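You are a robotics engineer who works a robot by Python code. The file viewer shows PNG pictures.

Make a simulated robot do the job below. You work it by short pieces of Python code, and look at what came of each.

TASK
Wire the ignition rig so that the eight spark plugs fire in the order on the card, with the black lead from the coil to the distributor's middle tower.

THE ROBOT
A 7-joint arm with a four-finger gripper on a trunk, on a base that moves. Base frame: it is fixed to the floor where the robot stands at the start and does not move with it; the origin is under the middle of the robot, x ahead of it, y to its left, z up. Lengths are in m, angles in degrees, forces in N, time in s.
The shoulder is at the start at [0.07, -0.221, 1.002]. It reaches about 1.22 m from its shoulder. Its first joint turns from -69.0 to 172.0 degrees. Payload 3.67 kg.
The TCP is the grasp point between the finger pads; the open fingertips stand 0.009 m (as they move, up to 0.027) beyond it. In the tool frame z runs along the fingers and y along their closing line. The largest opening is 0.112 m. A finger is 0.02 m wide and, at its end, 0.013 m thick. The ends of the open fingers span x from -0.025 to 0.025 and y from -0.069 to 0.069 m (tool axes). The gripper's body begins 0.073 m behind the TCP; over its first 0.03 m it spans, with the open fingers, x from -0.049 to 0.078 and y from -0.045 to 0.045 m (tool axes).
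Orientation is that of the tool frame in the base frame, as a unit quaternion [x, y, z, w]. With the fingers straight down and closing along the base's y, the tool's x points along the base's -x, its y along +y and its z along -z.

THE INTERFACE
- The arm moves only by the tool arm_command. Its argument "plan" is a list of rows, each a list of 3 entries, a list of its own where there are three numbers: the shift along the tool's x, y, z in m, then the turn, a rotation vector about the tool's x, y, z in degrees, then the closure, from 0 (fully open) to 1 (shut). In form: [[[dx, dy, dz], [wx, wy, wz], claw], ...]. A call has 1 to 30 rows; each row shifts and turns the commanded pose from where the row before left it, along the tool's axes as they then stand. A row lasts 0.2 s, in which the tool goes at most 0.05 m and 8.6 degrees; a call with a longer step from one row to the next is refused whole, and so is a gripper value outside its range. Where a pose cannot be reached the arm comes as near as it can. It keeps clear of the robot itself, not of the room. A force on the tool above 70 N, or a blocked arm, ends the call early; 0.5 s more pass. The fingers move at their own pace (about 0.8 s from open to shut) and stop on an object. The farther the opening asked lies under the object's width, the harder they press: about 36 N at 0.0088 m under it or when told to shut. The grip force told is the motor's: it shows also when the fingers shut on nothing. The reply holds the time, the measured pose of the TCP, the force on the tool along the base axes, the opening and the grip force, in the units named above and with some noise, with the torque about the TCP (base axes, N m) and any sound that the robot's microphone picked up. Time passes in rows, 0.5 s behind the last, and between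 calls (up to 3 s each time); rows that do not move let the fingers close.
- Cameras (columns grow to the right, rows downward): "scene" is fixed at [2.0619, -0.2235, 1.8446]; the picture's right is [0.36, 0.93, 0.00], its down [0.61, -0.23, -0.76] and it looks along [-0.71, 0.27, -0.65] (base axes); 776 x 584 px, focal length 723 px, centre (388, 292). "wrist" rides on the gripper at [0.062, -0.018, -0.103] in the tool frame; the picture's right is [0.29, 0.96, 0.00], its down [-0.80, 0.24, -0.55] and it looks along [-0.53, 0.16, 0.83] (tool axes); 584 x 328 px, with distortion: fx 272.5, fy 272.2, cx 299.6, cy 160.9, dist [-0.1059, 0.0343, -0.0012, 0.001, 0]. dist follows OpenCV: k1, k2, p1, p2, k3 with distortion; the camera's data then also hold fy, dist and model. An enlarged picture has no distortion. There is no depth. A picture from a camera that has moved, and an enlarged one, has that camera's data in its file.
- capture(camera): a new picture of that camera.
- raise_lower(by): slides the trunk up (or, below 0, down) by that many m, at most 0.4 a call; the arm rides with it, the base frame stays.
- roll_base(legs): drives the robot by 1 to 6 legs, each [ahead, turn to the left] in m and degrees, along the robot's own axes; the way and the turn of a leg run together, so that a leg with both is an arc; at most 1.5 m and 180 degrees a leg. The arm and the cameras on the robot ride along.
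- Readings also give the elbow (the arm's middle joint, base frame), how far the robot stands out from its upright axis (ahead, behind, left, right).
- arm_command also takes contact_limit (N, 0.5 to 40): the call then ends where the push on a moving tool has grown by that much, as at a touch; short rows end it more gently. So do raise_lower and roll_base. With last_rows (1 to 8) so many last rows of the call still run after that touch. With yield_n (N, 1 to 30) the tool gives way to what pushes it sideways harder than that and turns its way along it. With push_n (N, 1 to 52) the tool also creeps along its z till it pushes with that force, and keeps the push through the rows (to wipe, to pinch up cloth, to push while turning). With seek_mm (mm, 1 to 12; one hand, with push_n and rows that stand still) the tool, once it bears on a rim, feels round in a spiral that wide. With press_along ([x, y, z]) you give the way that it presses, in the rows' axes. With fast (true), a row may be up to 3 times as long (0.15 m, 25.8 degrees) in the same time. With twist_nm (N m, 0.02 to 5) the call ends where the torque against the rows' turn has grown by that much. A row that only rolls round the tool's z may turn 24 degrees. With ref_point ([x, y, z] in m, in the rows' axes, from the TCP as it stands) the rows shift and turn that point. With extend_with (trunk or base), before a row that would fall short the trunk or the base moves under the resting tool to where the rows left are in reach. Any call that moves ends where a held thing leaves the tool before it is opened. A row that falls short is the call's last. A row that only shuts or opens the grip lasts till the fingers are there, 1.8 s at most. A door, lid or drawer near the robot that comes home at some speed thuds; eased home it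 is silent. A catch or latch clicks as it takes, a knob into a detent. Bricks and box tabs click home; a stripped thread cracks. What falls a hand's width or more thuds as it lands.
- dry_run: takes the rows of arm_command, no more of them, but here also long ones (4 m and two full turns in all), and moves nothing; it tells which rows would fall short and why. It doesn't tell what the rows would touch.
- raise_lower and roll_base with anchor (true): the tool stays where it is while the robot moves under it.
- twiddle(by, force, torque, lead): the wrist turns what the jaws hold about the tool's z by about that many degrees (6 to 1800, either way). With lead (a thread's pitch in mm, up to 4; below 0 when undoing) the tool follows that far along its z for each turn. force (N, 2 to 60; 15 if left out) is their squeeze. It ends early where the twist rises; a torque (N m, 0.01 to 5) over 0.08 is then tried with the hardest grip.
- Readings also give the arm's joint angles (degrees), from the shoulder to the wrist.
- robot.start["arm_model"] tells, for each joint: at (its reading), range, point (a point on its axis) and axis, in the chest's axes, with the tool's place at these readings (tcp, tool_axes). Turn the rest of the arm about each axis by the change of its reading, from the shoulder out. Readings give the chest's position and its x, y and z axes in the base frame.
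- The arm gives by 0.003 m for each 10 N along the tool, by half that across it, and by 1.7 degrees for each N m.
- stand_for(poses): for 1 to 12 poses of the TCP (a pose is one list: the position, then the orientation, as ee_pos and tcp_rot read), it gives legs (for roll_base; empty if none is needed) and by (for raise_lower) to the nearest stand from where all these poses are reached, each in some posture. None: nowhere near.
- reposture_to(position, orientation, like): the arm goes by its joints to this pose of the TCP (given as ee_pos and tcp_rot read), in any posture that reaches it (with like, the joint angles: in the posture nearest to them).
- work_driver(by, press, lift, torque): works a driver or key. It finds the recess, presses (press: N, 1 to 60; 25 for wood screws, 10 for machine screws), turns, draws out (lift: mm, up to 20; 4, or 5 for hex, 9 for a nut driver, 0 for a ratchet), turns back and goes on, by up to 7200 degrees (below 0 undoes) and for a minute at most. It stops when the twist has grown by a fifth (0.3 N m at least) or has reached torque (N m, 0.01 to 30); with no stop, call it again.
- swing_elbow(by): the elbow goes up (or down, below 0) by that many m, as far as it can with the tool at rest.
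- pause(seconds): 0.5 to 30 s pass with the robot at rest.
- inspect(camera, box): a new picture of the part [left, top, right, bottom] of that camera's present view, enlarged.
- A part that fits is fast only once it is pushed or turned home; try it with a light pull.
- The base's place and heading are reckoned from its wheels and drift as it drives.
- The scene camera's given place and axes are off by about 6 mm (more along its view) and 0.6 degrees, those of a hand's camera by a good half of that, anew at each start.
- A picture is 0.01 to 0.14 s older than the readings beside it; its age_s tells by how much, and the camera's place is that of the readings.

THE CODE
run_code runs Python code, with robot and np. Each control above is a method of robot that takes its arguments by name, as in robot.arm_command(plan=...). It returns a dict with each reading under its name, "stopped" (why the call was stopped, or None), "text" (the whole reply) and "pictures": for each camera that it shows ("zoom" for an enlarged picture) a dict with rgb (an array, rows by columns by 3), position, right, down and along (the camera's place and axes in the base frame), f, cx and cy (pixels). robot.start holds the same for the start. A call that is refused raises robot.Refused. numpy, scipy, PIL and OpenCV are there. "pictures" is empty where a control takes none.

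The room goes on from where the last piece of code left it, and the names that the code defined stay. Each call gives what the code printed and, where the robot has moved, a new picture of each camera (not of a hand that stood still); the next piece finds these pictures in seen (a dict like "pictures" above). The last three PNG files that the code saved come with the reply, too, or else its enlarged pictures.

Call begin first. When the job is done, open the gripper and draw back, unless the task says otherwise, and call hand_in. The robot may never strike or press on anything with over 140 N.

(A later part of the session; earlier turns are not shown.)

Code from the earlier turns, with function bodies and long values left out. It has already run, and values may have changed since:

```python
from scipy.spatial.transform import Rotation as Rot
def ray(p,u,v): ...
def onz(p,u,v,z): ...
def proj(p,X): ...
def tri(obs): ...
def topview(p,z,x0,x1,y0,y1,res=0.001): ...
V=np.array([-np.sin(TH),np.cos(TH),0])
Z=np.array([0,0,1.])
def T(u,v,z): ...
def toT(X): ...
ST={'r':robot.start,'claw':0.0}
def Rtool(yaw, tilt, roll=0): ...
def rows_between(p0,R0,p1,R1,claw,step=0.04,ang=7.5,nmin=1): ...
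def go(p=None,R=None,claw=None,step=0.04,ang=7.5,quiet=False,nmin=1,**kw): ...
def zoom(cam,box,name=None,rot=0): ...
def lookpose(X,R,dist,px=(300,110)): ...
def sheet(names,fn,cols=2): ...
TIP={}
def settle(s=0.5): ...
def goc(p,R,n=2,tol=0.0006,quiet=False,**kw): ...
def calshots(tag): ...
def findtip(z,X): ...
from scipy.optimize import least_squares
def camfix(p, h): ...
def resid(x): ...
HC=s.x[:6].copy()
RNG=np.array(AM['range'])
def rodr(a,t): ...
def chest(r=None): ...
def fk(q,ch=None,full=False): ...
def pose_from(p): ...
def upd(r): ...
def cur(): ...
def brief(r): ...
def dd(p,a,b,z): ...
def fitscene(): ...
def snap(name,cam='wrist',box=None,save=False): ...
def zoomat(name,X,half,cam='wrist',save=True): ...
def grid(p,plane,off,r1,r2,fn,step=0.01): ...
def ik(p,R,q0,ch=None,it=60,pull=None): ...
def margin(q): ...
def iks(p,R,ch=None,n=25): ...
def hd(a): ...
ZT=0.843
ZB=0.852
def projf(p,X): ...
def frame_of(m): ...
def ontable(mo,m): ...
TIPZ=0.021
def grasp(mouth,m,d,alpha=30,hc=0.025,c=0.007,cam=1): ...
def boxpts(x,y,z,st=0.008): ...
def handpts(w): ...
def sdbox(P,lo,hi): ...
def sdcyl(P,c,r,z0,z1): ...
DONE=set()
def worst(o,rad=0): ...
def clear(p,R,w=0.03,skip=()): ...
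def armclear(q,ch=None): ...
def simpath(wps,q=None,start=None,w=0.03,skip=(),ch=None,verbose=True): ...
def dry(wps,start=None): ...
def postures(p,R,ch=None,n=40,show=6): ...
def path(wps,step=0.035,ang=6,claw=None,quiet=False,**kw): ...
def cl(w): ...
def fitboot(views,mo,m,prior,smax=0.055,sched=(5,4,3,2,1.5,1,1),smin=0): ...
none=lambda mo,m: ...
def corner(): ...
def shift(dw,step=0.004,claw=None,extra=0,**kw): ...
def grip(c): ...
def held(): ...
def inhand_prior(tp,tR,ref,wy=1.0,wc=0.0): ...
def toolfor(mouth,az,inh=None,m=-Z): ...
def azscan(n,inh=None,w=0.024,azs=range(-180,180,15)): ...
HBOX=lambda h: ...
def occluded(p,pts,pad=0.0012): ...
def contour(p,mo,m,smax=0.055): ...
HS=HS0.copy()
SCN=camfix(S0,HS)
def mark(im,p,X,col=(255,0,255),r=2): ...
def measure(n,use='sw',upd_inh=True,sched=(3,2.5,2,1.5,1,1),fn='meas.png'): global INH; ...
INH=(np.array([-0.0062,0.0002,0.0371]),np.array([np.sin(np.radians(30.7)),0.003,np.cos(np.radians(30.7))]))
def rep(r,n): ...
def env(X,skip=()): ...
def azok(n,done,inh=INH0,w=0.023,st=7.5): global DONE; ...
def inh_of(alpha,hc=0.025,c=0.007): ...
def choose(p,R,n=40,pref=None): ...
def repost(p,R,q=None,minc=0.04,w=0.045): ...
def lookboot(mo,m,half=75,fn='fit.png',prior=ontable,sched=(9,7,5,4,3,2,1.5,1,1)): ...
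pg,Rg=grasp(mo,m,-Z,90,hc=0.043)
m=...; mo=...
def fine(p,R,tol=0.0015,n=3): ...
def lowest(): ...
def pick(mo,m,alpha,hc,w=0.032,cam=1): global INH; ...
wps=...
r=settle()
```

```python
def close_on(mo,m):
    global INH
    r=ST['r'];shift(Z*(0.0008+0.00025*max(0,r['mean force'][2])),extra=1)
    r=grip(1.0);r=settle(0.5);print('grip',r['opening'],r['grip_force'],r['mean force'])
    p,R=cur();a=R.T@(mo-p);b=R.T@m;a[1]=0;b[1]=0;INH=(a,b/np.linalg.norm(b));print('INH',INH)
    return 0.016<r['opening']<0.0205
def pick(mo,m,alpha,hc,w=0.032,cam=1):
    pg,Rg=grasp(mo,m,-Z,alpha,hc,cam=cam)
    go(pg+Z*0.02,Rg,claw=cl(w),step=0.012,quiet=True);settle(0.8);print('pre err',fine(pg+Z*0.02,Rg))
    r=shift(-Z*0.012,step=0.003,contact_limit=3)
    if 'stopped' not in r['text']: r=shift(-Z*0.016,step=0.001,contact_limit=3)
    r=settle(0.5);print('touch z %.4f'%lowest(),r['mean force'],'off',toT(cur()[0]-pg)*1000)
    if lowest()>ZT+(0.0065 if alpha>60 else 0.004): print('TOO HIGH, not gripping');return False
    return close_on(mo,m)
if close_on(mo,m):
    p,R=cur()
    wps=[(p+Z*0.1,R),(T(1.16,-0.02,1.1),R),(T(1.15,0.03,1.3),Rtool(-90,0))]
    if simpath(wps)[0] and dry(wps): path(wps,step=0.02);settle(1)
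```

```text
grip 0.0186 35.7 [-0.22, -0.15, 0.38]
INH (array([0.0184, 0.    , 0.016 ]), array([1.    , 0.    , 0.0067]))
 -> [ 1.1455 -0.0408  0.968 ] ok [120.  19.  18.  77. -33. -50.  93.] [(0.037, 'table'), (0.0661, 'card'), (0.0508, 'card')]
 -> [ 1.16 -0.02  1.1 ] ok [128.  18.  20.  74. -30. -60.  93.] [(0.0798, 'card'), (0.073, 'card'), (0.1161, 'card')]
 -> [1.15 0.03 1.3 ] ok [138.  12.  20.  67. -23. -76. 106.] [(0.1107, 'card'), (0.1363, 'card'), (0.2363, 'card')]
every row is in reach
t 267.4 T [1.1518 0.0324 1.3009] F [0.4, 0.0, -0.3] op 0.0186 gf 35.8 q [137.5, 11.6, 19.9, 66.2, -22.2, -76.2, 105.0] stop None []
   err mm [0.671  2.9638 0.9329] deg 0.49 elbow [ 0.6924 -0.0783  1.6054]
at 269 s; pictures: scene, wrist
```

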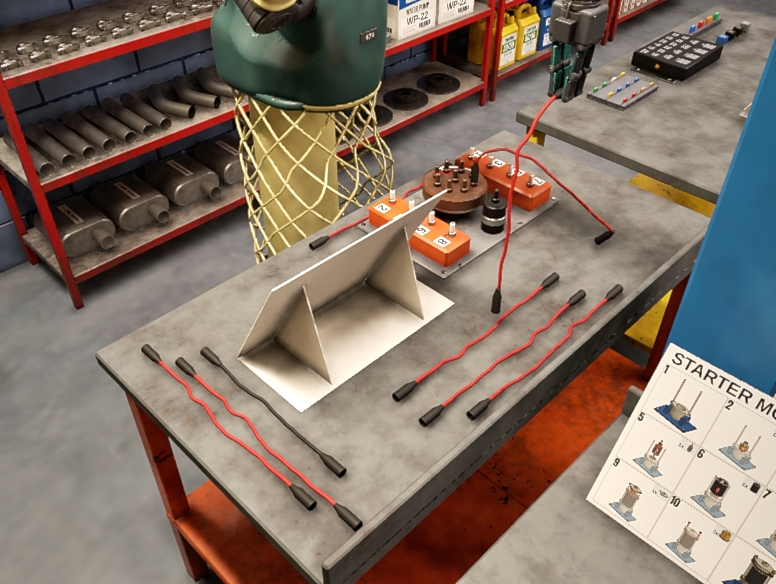

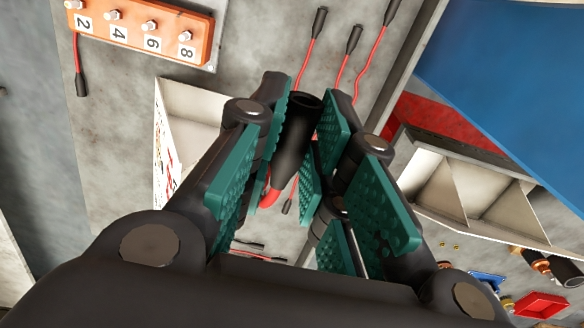

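```python
X,res=tri([(camfix(seen['scene'],HS),497,312),(camfix(seen['wrist'],HC),285,213)]);print('tail bottom',toT(X),res,'rel',toT(X-cur()[0]))
def stage_tool(mouth,h,tilt=0):
    m=hd(h)*np.cos(np.radians(tilt))-Z*np.sin(np.radians(tilt));d=-Z-m*(m@-Z);d/=np.linalg.norm(d)
    a,b=INH;e=np.array([0,0,1.]);e=e-b*(b@e);e/=np.linalg.norm(e)
    R=np.stack([m,d,np.cross(m,d)],1)@np.stack([b,e,np.cross(b,e)],1).T
    return mouth-R@a,R
STM=T(0.82,-0.15,ZB);STH=80
wps1=[stage_tool(T(1.13,0.1,1.42),90),stage_tool(T(0.80,0.1,1.42),85),stage_tool(T(0.77,-0.2,1.36),80),stage_tool(T(0.75,-0.48,1.28),80)]
wps2=[stage_tool(T(0.75,-0.48,1.22),80),stage_tool(T(0.77,-0.38,1.12),80),stage_tool(T(0.80,-0.26,1.0),80),stage_tool(STM+Z*0.03,80)]
simpath(wps1+wps2);dry(wps1+wps2)
```

```text
tail bottom [ 1.2414 -0.2689  1.0137] [0.0237, 0.0237] rel [ 0.0896 -0.3012 -0.2873]
 -> [1.13   0.0815 1.4359] ok [142.   8.  23.  58. -19. -88. 106.] [(0.2569, 'card'), (0.334, 'card'), (0.4302, 'card')]
 -> [0.7984 0.0816 1.4359] FAIL [170.  30.  36. 110. -30. -80. 138.] [(0.3569, 'card'), (0.4385, 'card'), (0.4768, 'table')]
 -> [ 0.7668 -0.2182  1.3759] FAIL [ 170.   71.   40.  114.  -59. -107.  139.] [(0.3279, 'card'), (0.3644, 'card'), (0.4498, 'card')]
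 -> [ 0.7468 -0.4982  1.2959] FAIL [ 130.   93.   84.   98.  -87. -115.  108.] [(0.3046, 'card'), (0.3411, 'card'), (0.4115, 'card')]
 -> [ 0.7468 -0.4982  1.2359] FAIL [ 111.   97.   95.  102.  -87. -115.  108.] [(0.2742, 'card'), (0.3106, 'card'), (0.3798, 'card')]
 -> [ 0.7668 -0.3982  1.1359] FAIL [ 106.   97.   88.  114.  -86. -103.  120.] [(0.2062, 'card'), (0.2427, 'card'), (0.3118, 'card')]
 -> [ 0.7968 -0.2782  1.0159] FAIL [ 99.  89.  80. 121. -91. -88. 134.] [(0.1195, 'card'), (0.156, 'card'), (0.2251, 'card')]
 -> [ 0.8168 -0.1682  0.8979] FAIL [ 90.  77.  73. 123. -99. -75. 149.] [(0.0337, 'table'), (0.0719, 'P2'), (0.1481, 'card')]
would fall short: row 6, 7, 8 (row 6: joint 1, 6 at its end (1 is at the shoulder); short by 0.207 m and 0.0 degrees; another posture of the arm reaches the last pose; with extend_with the robot looks for a place from which the rows are in reach)
at 273 s; pictures: scene, wrist
```

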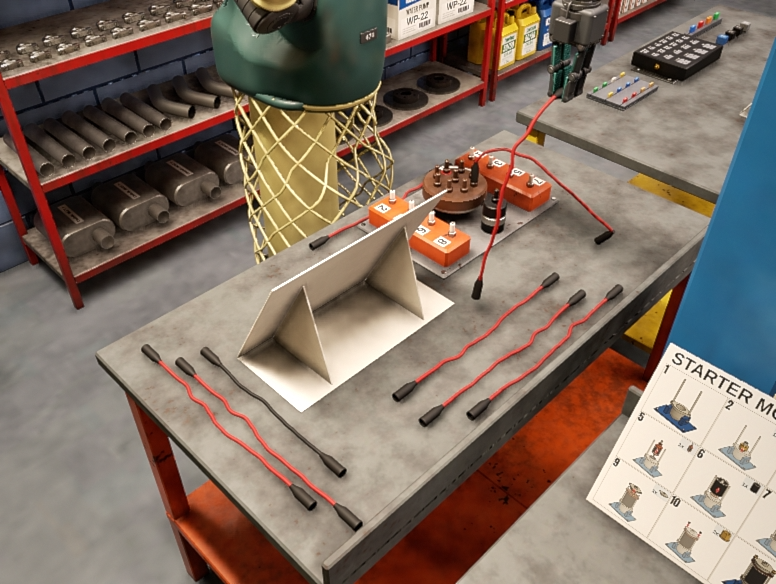

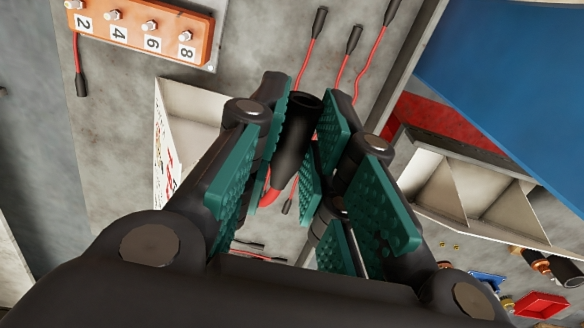

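```python
r=upd(robot.raise_lower(by=0.11));brief(r)
def lean(pr,deg,mouth=None):
    p,R=pr;mo=p+R@INH[0];Rn=Rot.from_rotvec(-V*np.radians(deg)).as_matrix()@R
    return mo-Rn@INH[0],Rn
wps1=[lean(stage_tool(T(1.13,0.1,1.42),90),20),lean(stage_tool(T(0.90,0.1,1.42),85),20),lean(stage_tool(T(0.80,0.0,1.42),85),20),lean(stage_tool(T(0.78,-0.2,1.36),80,-20),20),lean(stage_tool(T(0.75,-0.48,1.3),80,-20),20)]
wps2=[lean(stage_tool(T(0.75,-0.48,1.22),80,-20),15),stage_tool(T(0.77,-0.38,1.12),80,-15),stage_tool(T(0.80,-0.26,1.0),80,-10),stage_tool(STM+Z*0.03,80)]
simpath(wps1+wps2);dry(wps1+wps2)
```

```text
t 278.2 T [1.1515 0.0323 1.4096] F [0.6, -0.9, -1.4] op 0.0181 gf 35.4 q [137.5, 11.8, 20.1, 66.2, -22.5, -76.3, 105.0] stop None []
 -> [1.1246 0.0815 1.4349] ok [149.  10.  18.  85. -28. -50. 115.] [(0.331, 'card'), (0.4096, 'card'), (0.5158, 'card')]
 -> [0.8931 0.0816 1.4344] FAIL [170.  16.  19. 118. -35. -43. 134.] [(0.3502, 'card'), (0.4221, 'card'), (0.5204, 'card')]
 -> [ 0.7931 -0.0184  1.4344] FAIL [170.  53.  37. 130. -65. -71. 154.] [(0.329, 'card'), (0.4155, 'card'), (0.5183, 'card')]
 -> [ 0.7733 -0.2225  1.3667] FAIL [170. 100.  44. 127. -75. -92. 135.] [(0.3181, 'card'), (0.3819, 'card'), (0.4793, 'card')]
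 -> [ 0.7433 -0.5025  1.3067] FAIL [ 167.  114.   57.  102.  -86. -112.  101.] [(0.3135, 'card'), (0.3773, 'card'), (0.4233, 'table')]
 -> [ 0.744  -0.5025  1.2273] FAIL [ 164.  118.   53.  103.  -89. -110.   99.] [(0.2727, 'card'), (0.3309, 'card'), (0.4079, 'table')]
 -> [ 0.7662 -0.4016  1.1305] FAIL [ 162.  113.   36.  110.  -91. -106.  113.] [(0.207, 'card'), (0.2459, 'card'), (0.3142, 'card')]
 -> [ 0.7964 -0.2807  1.0124] FAIL [ 170.  110.    8.  117. -100.  -91.  125.] [(0.1201, 'card'), (0.1585, 'card'), (0.2277, 'card')]
 -> [ 0.8168 -0.1682  0.8979] FAIL [ 170.  143.   -0.  120. -138. -115.  122.] [(0.0337, 'table'), (0.0719, 'P2'), (0.1073, 'bankR')]
every row is in reach
at 281 s; pictures: scene, wrist
```

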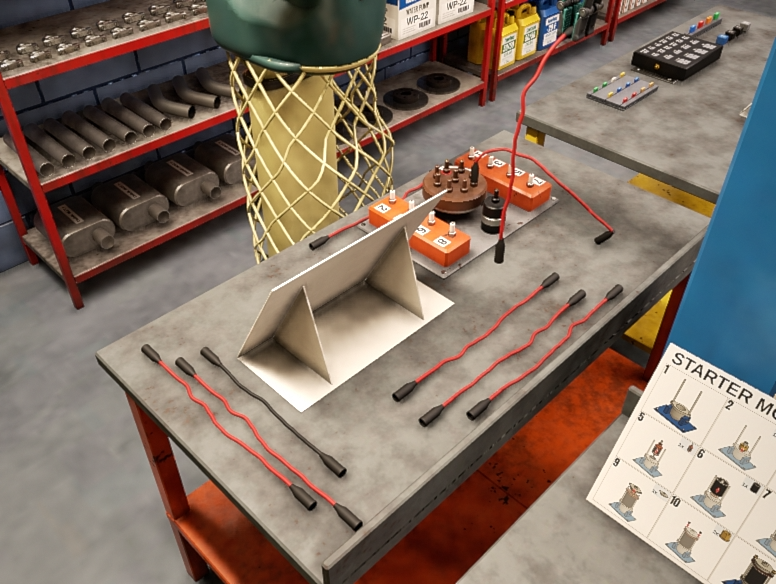

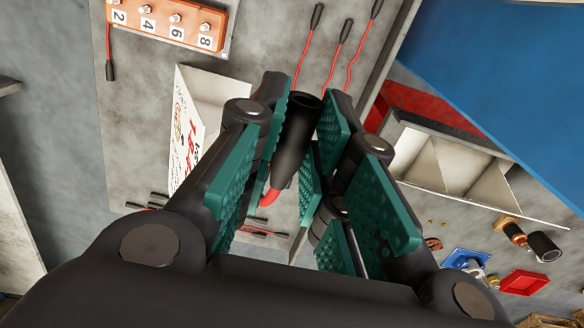

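```python
def ik(p,R,q0,ch=None,it=60,pull=None):
    q=np.array(q0,float);ch=ch or chest()
    for i in range(it):
        tp,tR,ps,ax=fk(q,ch,True)
        e=np.r_[p-tp,Rot.from_matrix(R@tR.T).as_rotvec()*0.3]
        if np.linalg.norm(e)<1e-4: return q,True
        J=np.vstack([np.cross(ax,tp-ps).T,ax.T*0.3])
        for k in range(3):
            dq=J.T@np.linalg.solve(J@J.T+1e-4*np.eye(6),e)
            bad=((q>=RNG[:,1]-1e-6)&(dq>1e-9))|((q<=RNG[:,0]+1e-6)&(dq<-1e-9))
            if not bad.any(): break
            J[:,bad]=0
        dq*=min(1,0.35/max(1e-9,np.abs(dq).max()))
        q=np.clip(q+np.degrees(dq),RNG[:,0],RNG[:,1])
    return q,False
simpath(wps1+wps2)
path(wps1[:3],step=0.02,ang=4);path(wps1[3:],step=0.02,ang=4);settle(3);print(ST['r']['chest axes'])
```

```text
-> [1.1246 0.0815 1.4349] ok [149.  10.  18.  85. -28. -50. 115.] [(0.331, 'card'), (0.4096, 'card'), (0.5158, 'card')]
 -> [0.8931 0.0816 1.4344] ok [169.  20.  23. 118. -41. -46. 140.] [(0.3502, 'card'), (0.4221, 'card'), (0.5263, 'card')]
 -> [ 0.7931 -0.0184  1.4344] ok [170.  53.  37. 130. -65. -71. 154.] [(0.329, 'card'), (0.4155, 'card'), (0.5184, 'card')]
 -> [ 0.7733 -0.2225  1.3667] ok [170. 100.  44. 127. -75. -92. 135.] [(0.3181, 'card'), (0.3819, 'card'), (0.4794, 'card')]
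 -> [ 0.7433 -0.5025  1.3067] ok [ 167.  114.   57.  102.  -86. -112.  101.] [(0.3135, 'card'), (0.3773, 'card'), (0.4233, 'table')]
 -> [ 0.744  -0.5025  1.2273] ok [ 164.  118.   53.  103.  -89. -110.   99.] [(0.2727, 'card'), (0.3309, 'card'), (0.408, 'table')]
 -> [ 0.7662 -0.4016  1.1305] ok [ 162.  113.   36.  110.  -91. -106.  113.] [(0.207, 'card'), (0.2459, 'card'), (0.3142, 'card')]
 -> [ 0.7964 -0.2807  1.0124] ok [ 170.  110.    8.  117. -100.  -91.  125.] [(0.1201, 'card'), (0.1585, 'card'), (0.2277, 'card')]
 -> [ 0.8168 -0.1682  0.8979] FAIL [ 170.  108.  -12.  122. -110.  -83.  148.] [(0.0337, 'table'), (0.0719, 'P2'), (0.2046, 'bankR')]
t 288.1 T [ 0.7938 -0.0163  1.435 ] F [0.1, 0.4, -0.3] op 0.0181 gf 35.9 q [170.1, 52.1, 36.3, 130.3, -64.7, -70.3, 154.0] stop None []
   err mm [-0.2414  2.2439  0.6524] deg 0.21 elbow [ 0.4173 -0.3911  1.6877]
t 295.1 T [ 0.7404 -0.4972  1.3075] F [0.1, -0.5, -0.3] op 0.0181 gf 36.0 q [144.4, 109.7, 70.4, 107.3, -78.7, -101.3, 104.3] stop None []
   err mm [-4.8579  3.5398  0.8214] deg 0.26 elbow [ 0.2613 -0.5015  1.2363]
[[0.8968, 0.4424, -0.0001], [-0.4423, 0.8966, 0.0192], [0.0086, -0.0172, 0.9998]]
at 299 s; pictures: scene, wrist
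```

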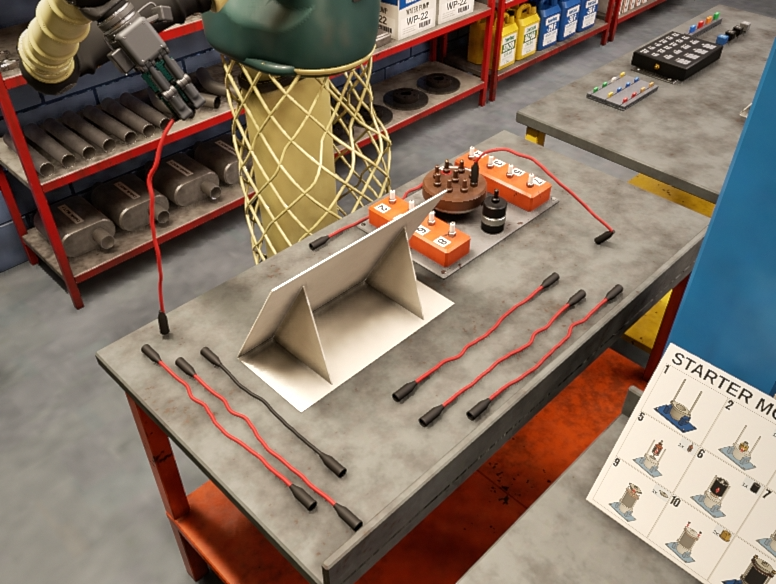

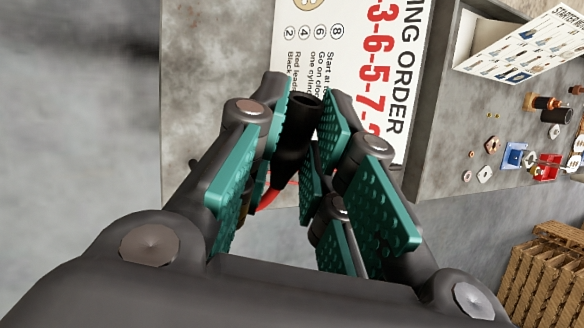

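```python
print(ST['r']['chest position'],ST['r']['robot x, y, heading'])
wps2=[lean(stage_tool(T(0.76,-0.50,1.24),80,-20),15),stage_tool(T(0.78,-0.40,1.13),80,-20),stage_tool(T(0.80,-0.27,1.0),80,-15),stage_tool(STM+Z*0.04,80,-10)]
if dry(wps2):
    path(wps2,step=0.02,ang=4);r=settle(1);print(r['chest position'],r['chest axes'],r['robot x, y, heading'])
```

```text
[0.141, 0.2749, 1.364] [0.1251, 0.2981, 26.0]
every row is in reach
t 310.4 T [ 0.8171 -0.1753  0.9026] F [0.2, 0.6, -0.1] op 0.0181 gf 36.3 q [115.5, 69.4, 28.7, 117.0, -92.1, -44.5, 142.6] stop None []
   err mm [ 2.59   -3.8947 -1.7961] deg 0.41 elbow [ 0.5303 -0.4691  1.4159]
[0.1285, 0.2988, 1.3581] [[0.8968, 0.4424, -0.0003], [-0.4424, 0.8968, 0.0007], [0.0006, -0.0005, 1.0]] [0.1251, 0.2981, 26.0]
at 312 s; pictures: scene, wrist
```

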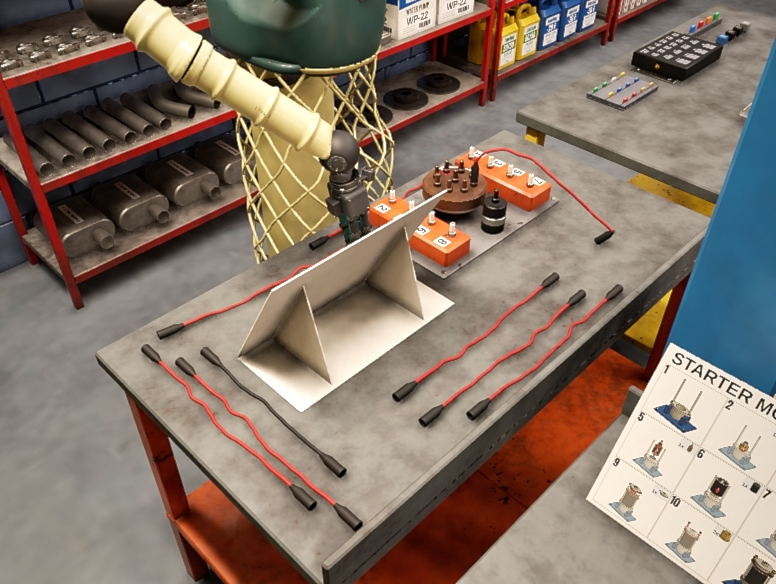

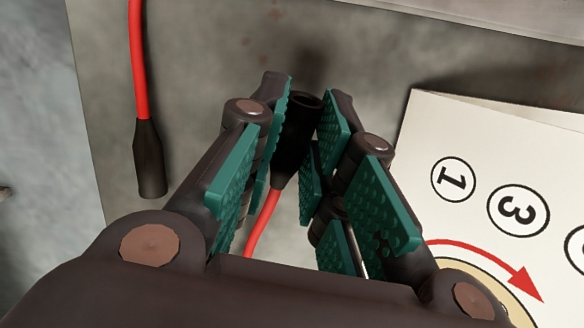

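```python
def setdown(mouth,h):
    p,R=stage_tool(mouth+Z*0.012,h);go(p,R,step=0.01,ang=4,quiet=True)
    r=shift(-Z*0.02,step=0.0015,contact_limit=3);settle();mo,m=held();print('down at',toT(mo))
    shift(Z*0.001);grip(cl(0.034));settle(1);shift(Z*0.03,step=0.008);mo[2]=ZB;m[2]=0
    return mo,m/np.linalg.norm(m)
mo,m=setdown(STM,STH)
r=upd(robot.raise_lower(by=0.0)) if False else None
shift(Z*0.05,step=0.02)
r=upd(robot.swing_elbow(by=0.12));brief(r);print(toT(r['elbow']),r['chest axes'][2])
pg,Rg=grasp(mo,m,-Z,28,0.026)
wps=[(pg+Z*0.045-m*0.025,Rg)]
if simpath(wps+[(pg,Rg)])[0] and dry(wps+[(pg,Rg)]):
    path(wps,step=0.02,ang=4,claw=cl(0.045));print(ST['r']['chest axes'][2]);mo,m=lookboot(mo,m)
```

```text
down at [ 0.8178 -0.1515  0.8521]
t 322.0 T [ 0.8168 -0.1664  0.9472] F [-0.7, 0.5, 1.2] op 0.0337 gf 0.0 q [131.3, 44.4, 4.7, 120.8, -85.4, -31.0, 153.4] stop None []
[ 0.6312 -0.3472  1.5772] [0.0003, 0.0004, 1.0]
 -> [ 0.8075 -0.2084  0.9219] ok [104.  82.  34. 101.  -9. -47.  57.] [(0.047, 'table'), (0.077, 'table'), (0.1379, 'table')]
 -> [ 0.812  -0.1838  0.8769] ok [ 96.  76.  35.  99.  -0. -44.  48.] [(0.002, 'table'), (0.032, 'table'), (0.0929, 'table')]
every row is in reach
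t 325.7 T [ 0.8076 -0.2092  0.9238] F [-0.2, 0.3, 0.2] op 0.0448 gf 0.2 q [105.1, 81.6, 32.4, 101.1, -9.2, -47.9, 57.2] stop None []
   err mm [ 0.4152 -0.7106  1.916 ] deg 0.43 elbow [ 0.4339 -0.5077  1.3566]
[0.0005, -0.0008, 1.0]
boot [ 0.8156 -0.1498  0.852 ] heading 80.2 mz 0.00 (0.09, -0.04, 86) moved mm [-2.16    1.6974  0.0213]
at 327 s; pictures: scene, wrist, fit.png
```

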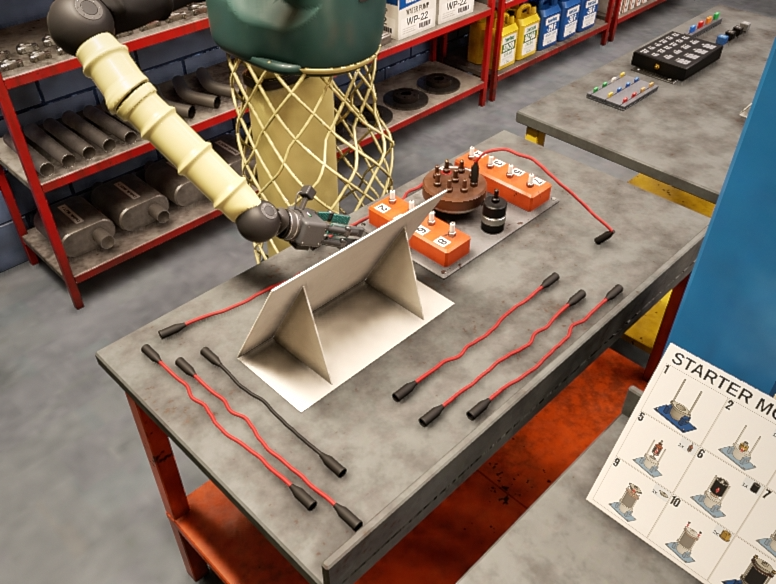

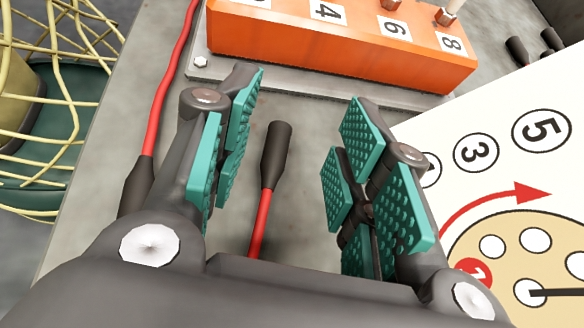

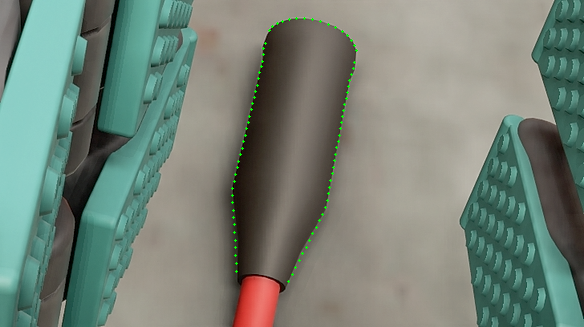

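```python
def carry_tool(mouth,h,tilt):
    # boot's mouth heading h, pitched down by tilt (90: mouth down, cable side toward h+180)
    m=hd(h)*np.cos(np.radians(tilt))-Z*np.sin(np.radians(tilt));d=-Z*np.cos(np.radians(tilt))-hd(h)*np.sin(np.radians(tilt))
    a,b=INH;e=np.array([-1.,0,0]);e=e-b*(b@e);e/=np.linalg.norm(e)
    R=np.stack([m,d,np.cross(m,d)],1)@np.stack([b,e,np.cross(b,e)],1).T
    return mouth-R@a,R
print('T4 tail mouth',toT(onz(SCN,598,241,ZT+0.007)))
if pick(mo,m,28,0.026,0.034):
    def lift_path():
        return [carry_tool(T(0.81,-0.16,0.93),80,0),carry_tool(T(0.80,-0.2,1.12),80,15),carry_tool(T(0.80,-0.1,1.3),85,40),carry_tool(T(0.84,0.08,1.36),100,60),carry_tool(T(0.90,0.12,1.36),140,85),toolfor(T(0.95,0.08,1.34),0)]
    wps=lift_path()
    print(simpath(wps)[0],dry(wps))
```

```text
T4 tail mouth [1.1784 0.2521 0.85  ]
pre err [-0.1897 -0.0315 -0.363 ]
touch z 0.8434 [0.32, -0.33, 0.37] off [-0.3032  1.208  -1.593 ]
grip 0.0184 36.0 [-0.37, 0.09, 0.2]
INH (array([-0.0079,  0.    ,  0.0394]), array([0.4716, 0.    , 0.8818]))
 -> [ 0.8046 -0.1905  0.9556] ok [112.  84.  29. 105. -15. -46.  64.] [(0.0416, 'table'), (0.0718, 'table'), (0.1329, 'table')]
 -> [ 0.7959 -0.223   1.1527] ok [130.  99.  49. 116. -54. -69. 113.] [(0.0973, 'card'), (0.1215, 'card'), (0.1789, 'card')]
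 -> [ 0.7994 -0.1073  1.3395] ok [139.  79.  61. 123. -59. -84. 141.] [(0.2011, 'card'), (0.2332, 'card'), (0.299, 'card')]
 -> [0.8389 0.0865 1.3996] ok [137.  46.  65. 116. -56. -85. 144.] [(0.2798, 'card'), (0.3159, 'card'), (0.4033, 'card')]
 -> [0.8826 0.1346 1.3931] ok [136.  34.  66. 117. -76. -88. 115.] [(0.3351, 'card'), (0.4152, 'card'), (0.4793, 'card')]
 -> [0.9244 0.08   1.371 ] ok [132.  48.  67. 122. -89. -75.  74.] [(0.2957, 'card'), (0.3563, 'card'), (0.4306, 'card')]
every row is in reach
True True
at 336 s; pictures: scene, wrist
```

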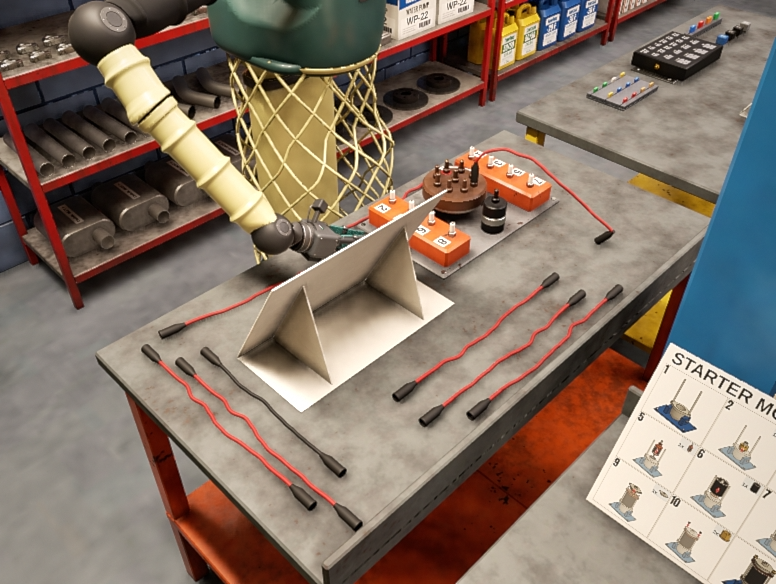

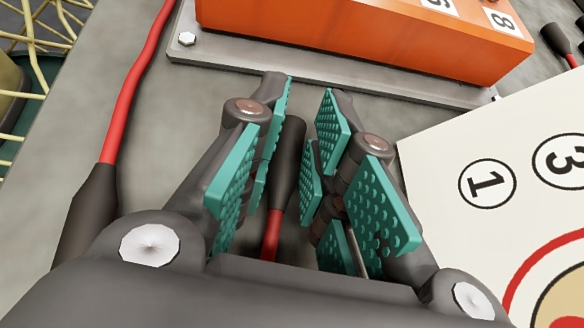

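```python
def spath(wps,step=0.03,ang=6,claw=None,quiet=False,**kw):
    # eased path, split into calls of 30 rows
    if claw is not None: ST['claw']=claw
    K=[cur()]+list(wps);L=[0]
    for (p0,R0),(p1,R1) in zip(K,K[1:]): L.append(L[-1]+max(1e-3,np.linalg.norm(p1-p0)/step,np.degrees(Rot.from_matrix(R0.T@R1).magnitude())/ang))
    def at(s):
        i=min(np.searchsorted(L,s,'right')-1,len(K)-2);t=(s-L[i])/(L[i+1]-L[i]);(p0,R0),(p1,R1)=K[i],K[i+1]
        return p0+(p1-p0)*t,R0@Rot.from_rotvec(Rot.from_matrix(R0.T@R1).as_rotvec()*t).as_matrix()
    nc=int(np.ceil(L[-1]/23.5));S=np.linspace(0,L[-1],nc+1);p0,R0=K[0]
    for a,b in zip(S,S[1:]):
        n=min(30,int(np.ceil(b-a))+6);w=np.minimum(1,np.minimum(np.arange(n)+0.5,np.arange(n)[::-1]+0.5)/6);rows=[]
        for s in a+(b-a)*np.cumsum(w)/w.sum():
            p1,R1=at(s);rows.append([(R0.T@(p1-p0)).tolist(),np.degrees(Rot.from_matrix(R0.T@R1).as_rotvec()).tolist(),ST['claw']]);p0,R0=p1,R1
        r=upd(robot.arm_command(plan=rows,**kw))
        if r['stopped'] or 'short' in r['text'] or 'out of reach' in r['text'] or 'stopped' in r['text']: print(r['text']);return None
        if 'heard' in r['text']: print([l for l in r['text'].split('\n') if 'heard' in l])
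    if not quiet: brief(r);print('   err mm',((cur()[0]-K[-1][0])*1000).round(1),'elbow',toT(r['elbow']).round(2),'lean',r['chest axes'][2][:2])
    return r
def run(wps,minc=0.02,skip=(),w=0.03,**kw):
    ok,q,out=simpath(wps,verbose=False,skip=skip,w=w);c=min(min(o) for o in out);print('sim',ok,q.round(),c)
    if c[0]<minc or not dry(wps): print('NOT MOVED');return None
    return spath(wps,**kw)
r=spath(wps);settle(3)
snap('s','scene',[340,0,700,270],save=True);
```

```text
t 348.2 T [0.924  0.0784 1.3698] F [-0.2, -0.7, -0.2] op 0.0184 gf 35.3 q [130.7, 48.8, 68.3, 122.4, -89.8, -76.3, 73.8] stop None []
   err mm [ 0.3 -1.6 -1.2] elbow [ 0.62 -0.36  1.59] lean [0.0003, -0.0003]
at 352 s; pictures: scene, wrist, s.png
```

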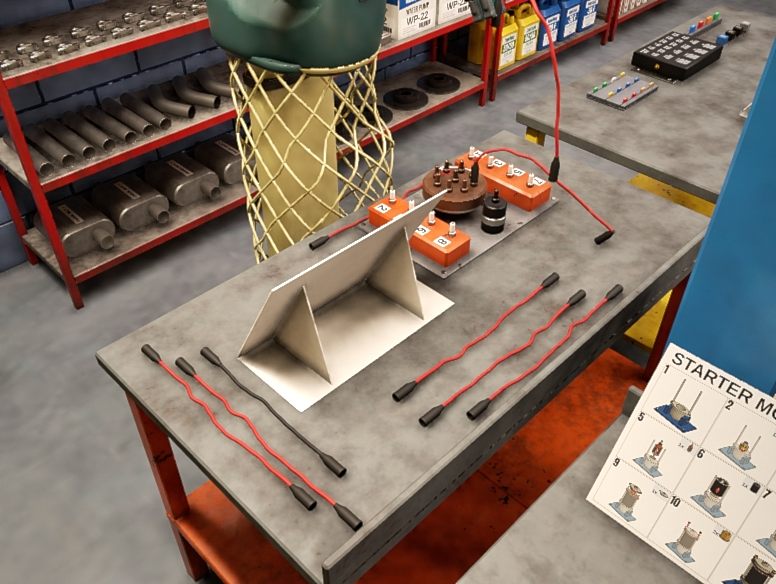

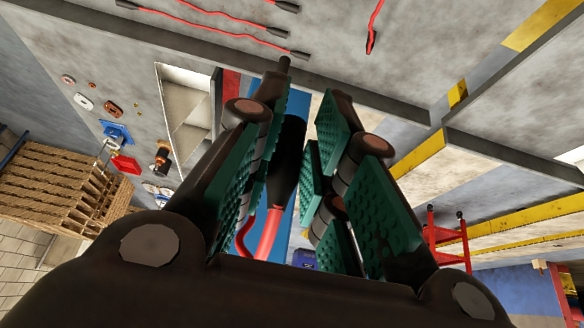

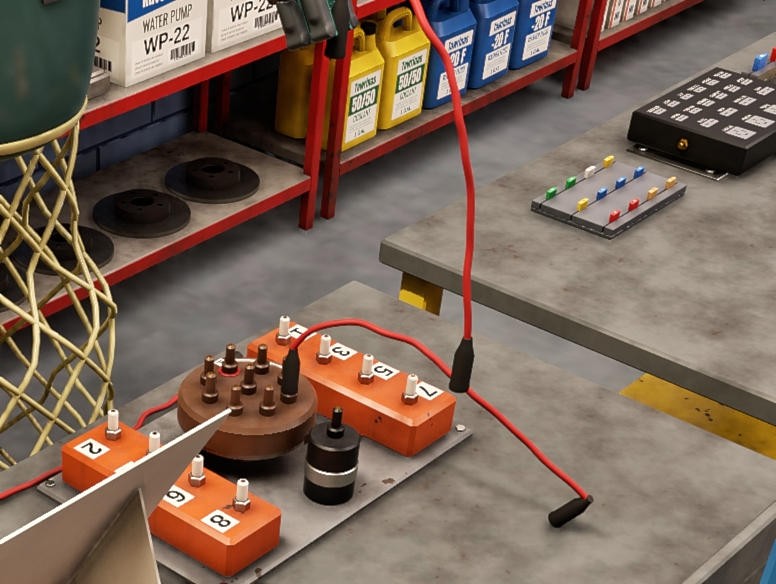

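```python
X,res=tri([(camfix(seen['scene'],HS),553,181),(camfix(seen['wrist'],HC),284,58)]);print('tail bottom',toT(X),res,'rel',toT(X-held()[0]))
azok('T5',DONE,INH,st=3.75)
n='T5';az=45
rel=X-held()[0];land=TIP[n]+hd(-22)*0.39;land[2]=ZT
m0=land-rel;print(toT(m0))
wps=[toolfor(m0+Z*0.08,0),toolfor(m0-Z*0.005,0),toolfor((m0+TIP[n])/2+Z*0.02,15),toolfor(TIP[n]+Z*0.05,40),toolfor(TIP[n]+Z*0.02,az)]
simpath(wps);dry(wps)
```

```text
tail bottom [1.136  0.0701 1.0734] [0.0029, 0.0029] rel [ 0.1868 -0.0084 -0.265 ]
T5  -180:1 -176.25:1 -90:2 37.5:1 41.25:1 45:2 48.75:1 52.5:1 105:2 108.75:2 112.5:3 116.25:4 120:5 123.75:5 127.5:6 131.25:6 135:6 138.75:6 142.5:6 146.25:5 150:4 153.75:3 157.5:2 161.25:2 165:1 168.75:2 172.5:2 176.25:2
[ 1.0688 -0.041   1.108 ]
 -> [ 1.0432 -0.041   1.219 ] ok [ 119.   55.   60.  111. -102.  -64.   61.] [(0.1016, 'card'), (0.1666, 'card'), (0.2662, 'card')]
 -> [ 1.0432 -0.041   1.134 ] ok [ 113.   54.   58.  112. -109.  -58.   66.] [(0.0674, 'card'), (0.0911, 'card'), (0.1889, 'card')]
 -> [0.9567 0.0212 1.0866] ok [ 110.   56.   56.  123. -116.  -54.   64.] [(0.0818, 'card'), (0.096, 'card'), (0.1815, 'card')]
 -> [0.8744 0.0802 1.0441] ok [ 108.   55.   53.  130. -119.  -45.   47.] [(0.0363, 'T4'), (0.1257, 'card'), (0.2088, 'card')]
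 -> [0.8759 0.0786 1.0141] ok [ 106.   55.   51.  128. -119.  -41.   42.] [(0.0155, 'T4'), (0.1062, 'T7'), (0.2063, 'card')]
every row is in reach
at 352 s; pictures: scene, wrist
```

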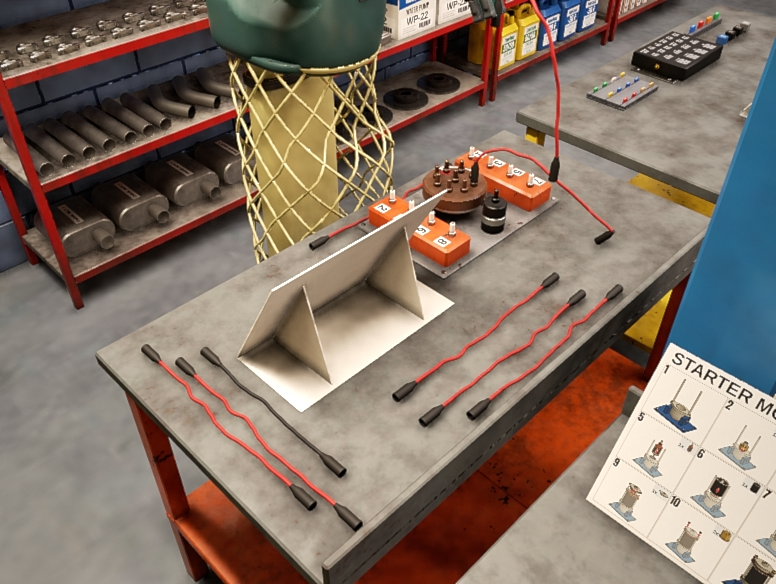

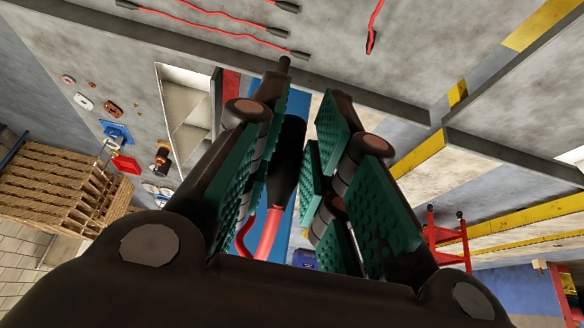

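```python
def tipfix(verbose=True):
    # correction (world translation, rotation about the camera) of the hand's pose from brass tips seen by the hand camera
    p=camfix(ST['pic'],HC);p['tp'],p['tR']=cur();p['mask']=True;ob=[]
    for k,X in TIP.items():
        c=X-p['position']
        if k in DONE or c@p['along']<0.04 or np.hypot(c@p['right'],c@p['down'])/(c@p['along'])>1.3 or occluded(p,X[None],0.004)[0]: continue
        u,v=proj(p,X)
        if not(10<u<574 and 7<v<320): continue
        z=snap('tmp','wrist',[np.clip(u-49,0,486),np.clip(v-27,0,273),np.clip(u-49,0,486)+98,np.clip(v-27,0,273)+55]);b=findtip(z,X)
        if b: ob.append((k,z,X,np.array(b[:2])))
    def app(z,x):
        q=dict(z);Rm=Rot.from_rotvec(x[3:]*0.002).as_matrix();q['position']=z['position']+x[:3]*0.001
        for a in ('right','down','along'): q[a]=Rm@z[a]
        if 'tp' in z: q['tp']=q['position']+Rm@(z['tp']-z['position']);q['tR']=Rm@z['tR']
        return q
    def f(x): return np.concatenate([(projf(app(z,x),X)[0]-uv)/z['f']*((X-z['position'])@z['along'])*1000/0.25 for k,z,X,uv in ob]+[x[:3]/1.0,x[3:]])
    x=least_squares(f,np.zeros(6),loss='soft_l1',f_scale=2).x
    if verbose: print('tipfix',[o[0] for o in ob],'dx',toT(x[:3]).round(2),'res %.2f'%(np.abs(f(x)[:-6]).max()*0.25 if ob else -1))
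    return lambda z:app(z,x)
def measure(n,use='sw',upd_inh=True,sched=(3,2.5,2,1.5,1,1),fn='meas.png',wc=0.05):
    global INH
    settle(0.5);fx=tipfix();mo,m=held()
    w=fx(zoomat('w',(mo+TIP[n])/2+Z*0.012,135,save=False));w['mask']=True;tp,tR=w['tp'],w['tR'];ST['pose']=(tp,tR);mo,m=held()
    s=zoomat('s',(mo+TIP[n])/2+Z*0.008,65,'scene',save=False);s['mask']=True
    vs=[v for v,k in ((s,'s'),(w,'w')) if k in use]
    a,b,q,ims=fitboot(vs,mo,m,inhand_prior(tp,tR,(INH[0]*[1,0,1],INH[1]*[1,0,1]),0.4,wc),sched=sched)
    print('inhand',(tR.T@(a-tp)*1000).round(1),'alpha %.1f'%np.degrees(np.arctan2(*(tR.T@b)[[0,2]])),'by %.3f'%(tR.T@b)[1],q)
    if upd_inh: INH=(tR.T@(a-tp),tR.T@b)
    print('mouth-tip (u,v,z) mm',(toT(a-TIP[n])*1000).round(1),'axis',toT(b).round(3))
    out=[]
    for p in (s,w):
        im=np.clip(255*(p['rgb']/255.)**0.6,0,255).astype(np.uint8).copy()
        mark(im,p,contour(p,a,b)[0],(0,255,0),1);mark(im,p,np.array(list(TIP.values())),(0,120,255),2)
        out.append(im[100:-100,100:-100].copy() if im.shape[0]>330 else im)
    sheet(out,fn);return a,b
land=TIP[n]+hd(-22)*0.365;land[2]=ZT;m0=land-rel
wps=[toolfor(m0+Z*0.08,0),toolfor(m0-Z*0.005,0),toolfor((m0+TIP[n])/2+Z*0.02,15),toolfor(TIP[n]+Z*0.05,40),toolfor(TIP[n]+Z*0.02,az)]
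spath(wps[:1],step=0.02);settle(2);spath(wps[1:],step=0.015,ang=4);settle(1)
measure(n);
```

```text
t 355.5 T [ 1.0214 -0.0312  1.2214] F [-0.6, -0.2, -0.7] op 0.0184 gf 35.6 q [119.7, 55.6, 59.9, 114.8, -102.7, -64.5, 63.8] stop None []
   err mm [1.1 1.  2.4] elbow [ 0.62 -0.4   1.5 ] lean [0.0005, -0.0005]
t 364.3 T [0.8764 0.0776 1.0141] F [-0.4, 0.9, -0.5] op 0.0184 gf 35.9 q [106.4, 55.2, 50.8, 128.1, -119.0, -40.7, 41.5] stop None []
   err mm [ 0.9 -0.7 -0. ] elbow [ 0.65 -0.4   1.42] lean [0.0005, -0.0004]
tipfix ['C', 'T1', 'T2', 'T5', 'T7', 'T8', 'P1'] dx [ 0.96  1.16 -0.18] res 0.24
inhand [-7.7  0.2 38.1] alpha 29.0 by 0.007 (0.13, 0.04, 73)
mouth-tip (u,v,z) mm [ 0.6  0.  21.1] axis [-0.016 -0.001 -1.   ]
at 366 s; pictures: scene, wrist, meas.png
```

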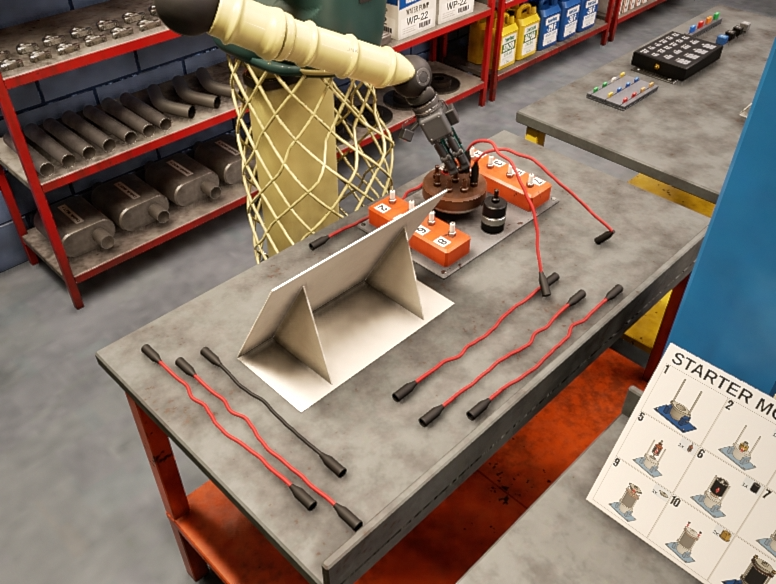

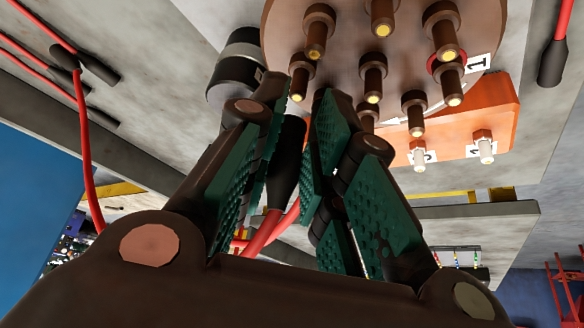

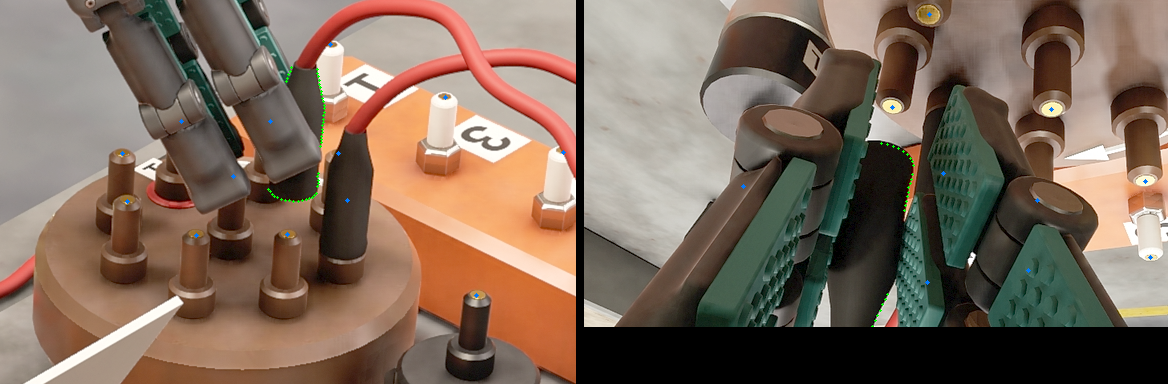

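```python
def align(n,az,h=0.006):
    spath([toolfor(TIP[n]+Z*h,az)],step=0.005,ang=2,quiet=True);settle(0.7)
    for i in range(3):
        a,b=measure(n,wc=0.15);e=TIP[n]-a;e[2]=0
        if np.linalg.norm(e)<0.0007: break
        if np.linalg.norm(e)>0.005: return None
        shift(e,step=0.001,extra=2)
        if np.linalg.norm(e)<0.0012: break
    return a[2]-TIP[n][2]
def push(n,h):
    snapd=False;F=np.zeros(3)
    r=shift(-Z*(h+0.004),step=0.001,contact_limit=6,extra=3);rep(r,n)
    if 'mean force' not in r: r=settle();
    tries=0
    for i in range(22):
        F=np.array(r['mean force']);lat=np.r_[F[:2],0];dep=TIP[n][2]-held()[0][2]
        if dep<0.004 and F[2]>7:
            tries+=1
            if tries>2: print('stuck on the rim');return False
        if F[2]>24 or np.linalg.norm(lat)>14: print('too much force');return snapd
        if snapd and F[2]>9: return True
        c=lat*0.00013 if np.linalg.norm(lat)>1.5 else 0*lat
        r=shift(c-Z*(0.003 if dep<0.012 and F[2]<5 else 0.002),step=0.001,contact_limit=12,extra=3);rep(r,n)
        snapd|='snap' in r['text']
        if 'mean force' not in r: r=settle();snapd|='snap' in r['text']
    return snapd
def release(n,w=0.0235,back=0.1):
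    r=ST['r'];F=np.array(r['mean force']);z0=held()[0][2]
    for i in range(5):
        r=shift(np.r_[F[:2]*0.0001,min(0.0035,(F[2]+4.5)*0.0005)],step=0.0007,extra=3);F=np.array(r['mean force'])
        if F[2]<-3.2: break
    print('pull test',end=' ');rep(r,n);okp=F[2]<-3.2
    r=shift(F*np.array([0.00013,0.00013,0.0004]),step=0.0007,extra=3);rep(r,n)
    if not okp: return False
    r=grip(cl(w));r=settle();R=cur()[1]
    r=shift(-R[:,2]*0.035,step=0.004,contact_limit=5);rep(r,n)
    if 'stopped' in r['text']: return False
    DONE.add(n)
    if back: spath([(cur()[0]-R[:,2]*(back-0.035),R)],step=0.02,quiet=True)
    return True
h=align(n,az)
if h is not None and push(n,h): print('released',release(n))
settle(1);zoomat('s',TIP[n]+Z*0.01,65,'scene');snap('s2','scene',[420,110,680,330],save=True);
```

```text
tipfix ['T1', 'T7', 'T8', 'P1'] dx [2.27 0.21 0.35] res 0.29
inhand [-7.9  0.1 38.2] alpha 28.8 by 0.004 (0.1, 0.03, 68)
mouth-tip (u,v,z) mm [-1.9 -1.1  4.7] axis [ 0.002 -0.006 -1.   ]
tipfix ['T1', 'T6', 'T7', 'T8', 'P1'] dx [ 0.61  0.73 -0.81] res 0.57
inhand [-7.5  0.1 37.9] alpha 28.7 by 0.004 (0.09, 0.04, 69)
mouth-tip (u,v,z) mm [0.8 0.9 4.6] axis [ 0.005 -0.004 -1.   ]
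mouth-tip [-1.1 -1.2 -3.5] F [ 0.2  0.4 -0.3] op 0.0184 []
mouth-tip [-2.1 -0.7 -5.4] F [ 0.8 -0.7 -0.1] op 0.0184 []
mouth-tip [-1.1 -1.9 -7.6] F [-0.4  1.1  1.8] op 0.0184 []
mouth-tip [ -0.4  -1.3 -11.6] F [-0.2 -1.7  2.4] op 0.0184 []
mouth-tip [ -1.9  -0.9 -14.7] F [0.9 1.1 4.2] op 0.0184 []
mouth-tip [ -0.9  -0.7 -14.9] F [ 0.4 -2.3  7.7] op 0.0184 []
mouth-tip [ -1.2  -1.7 -15.5] F [1.1 0.4 9.9] op 0.0184 []
mouth-tip [ -1.4  -1.5 -16.1] F [ 0.5 -0.2 11.9] op 0.0184 []
mouth-tip [ -0.4  -2.5 -20.5] F [ 2.2 -1.  10.6] op 0.0184 ['heard: snap']
pull test mouth-tip [ -1.7  -0.8 -19.1] F [-1.6  2.3 -7.4] op 0.0184 []
mouth-tip [ -0.8  -1.9 -19.9] F [ 0.6 -0.3  0.4] op 0.0184 []
mouth-tip [-13.1 -12.2   9.1] F [ 0.4 -0.2 -0.5] op 0.0236 []
released True
at 402 s; pictures: scene, wrist, meas.png, s.png, s2.png
```

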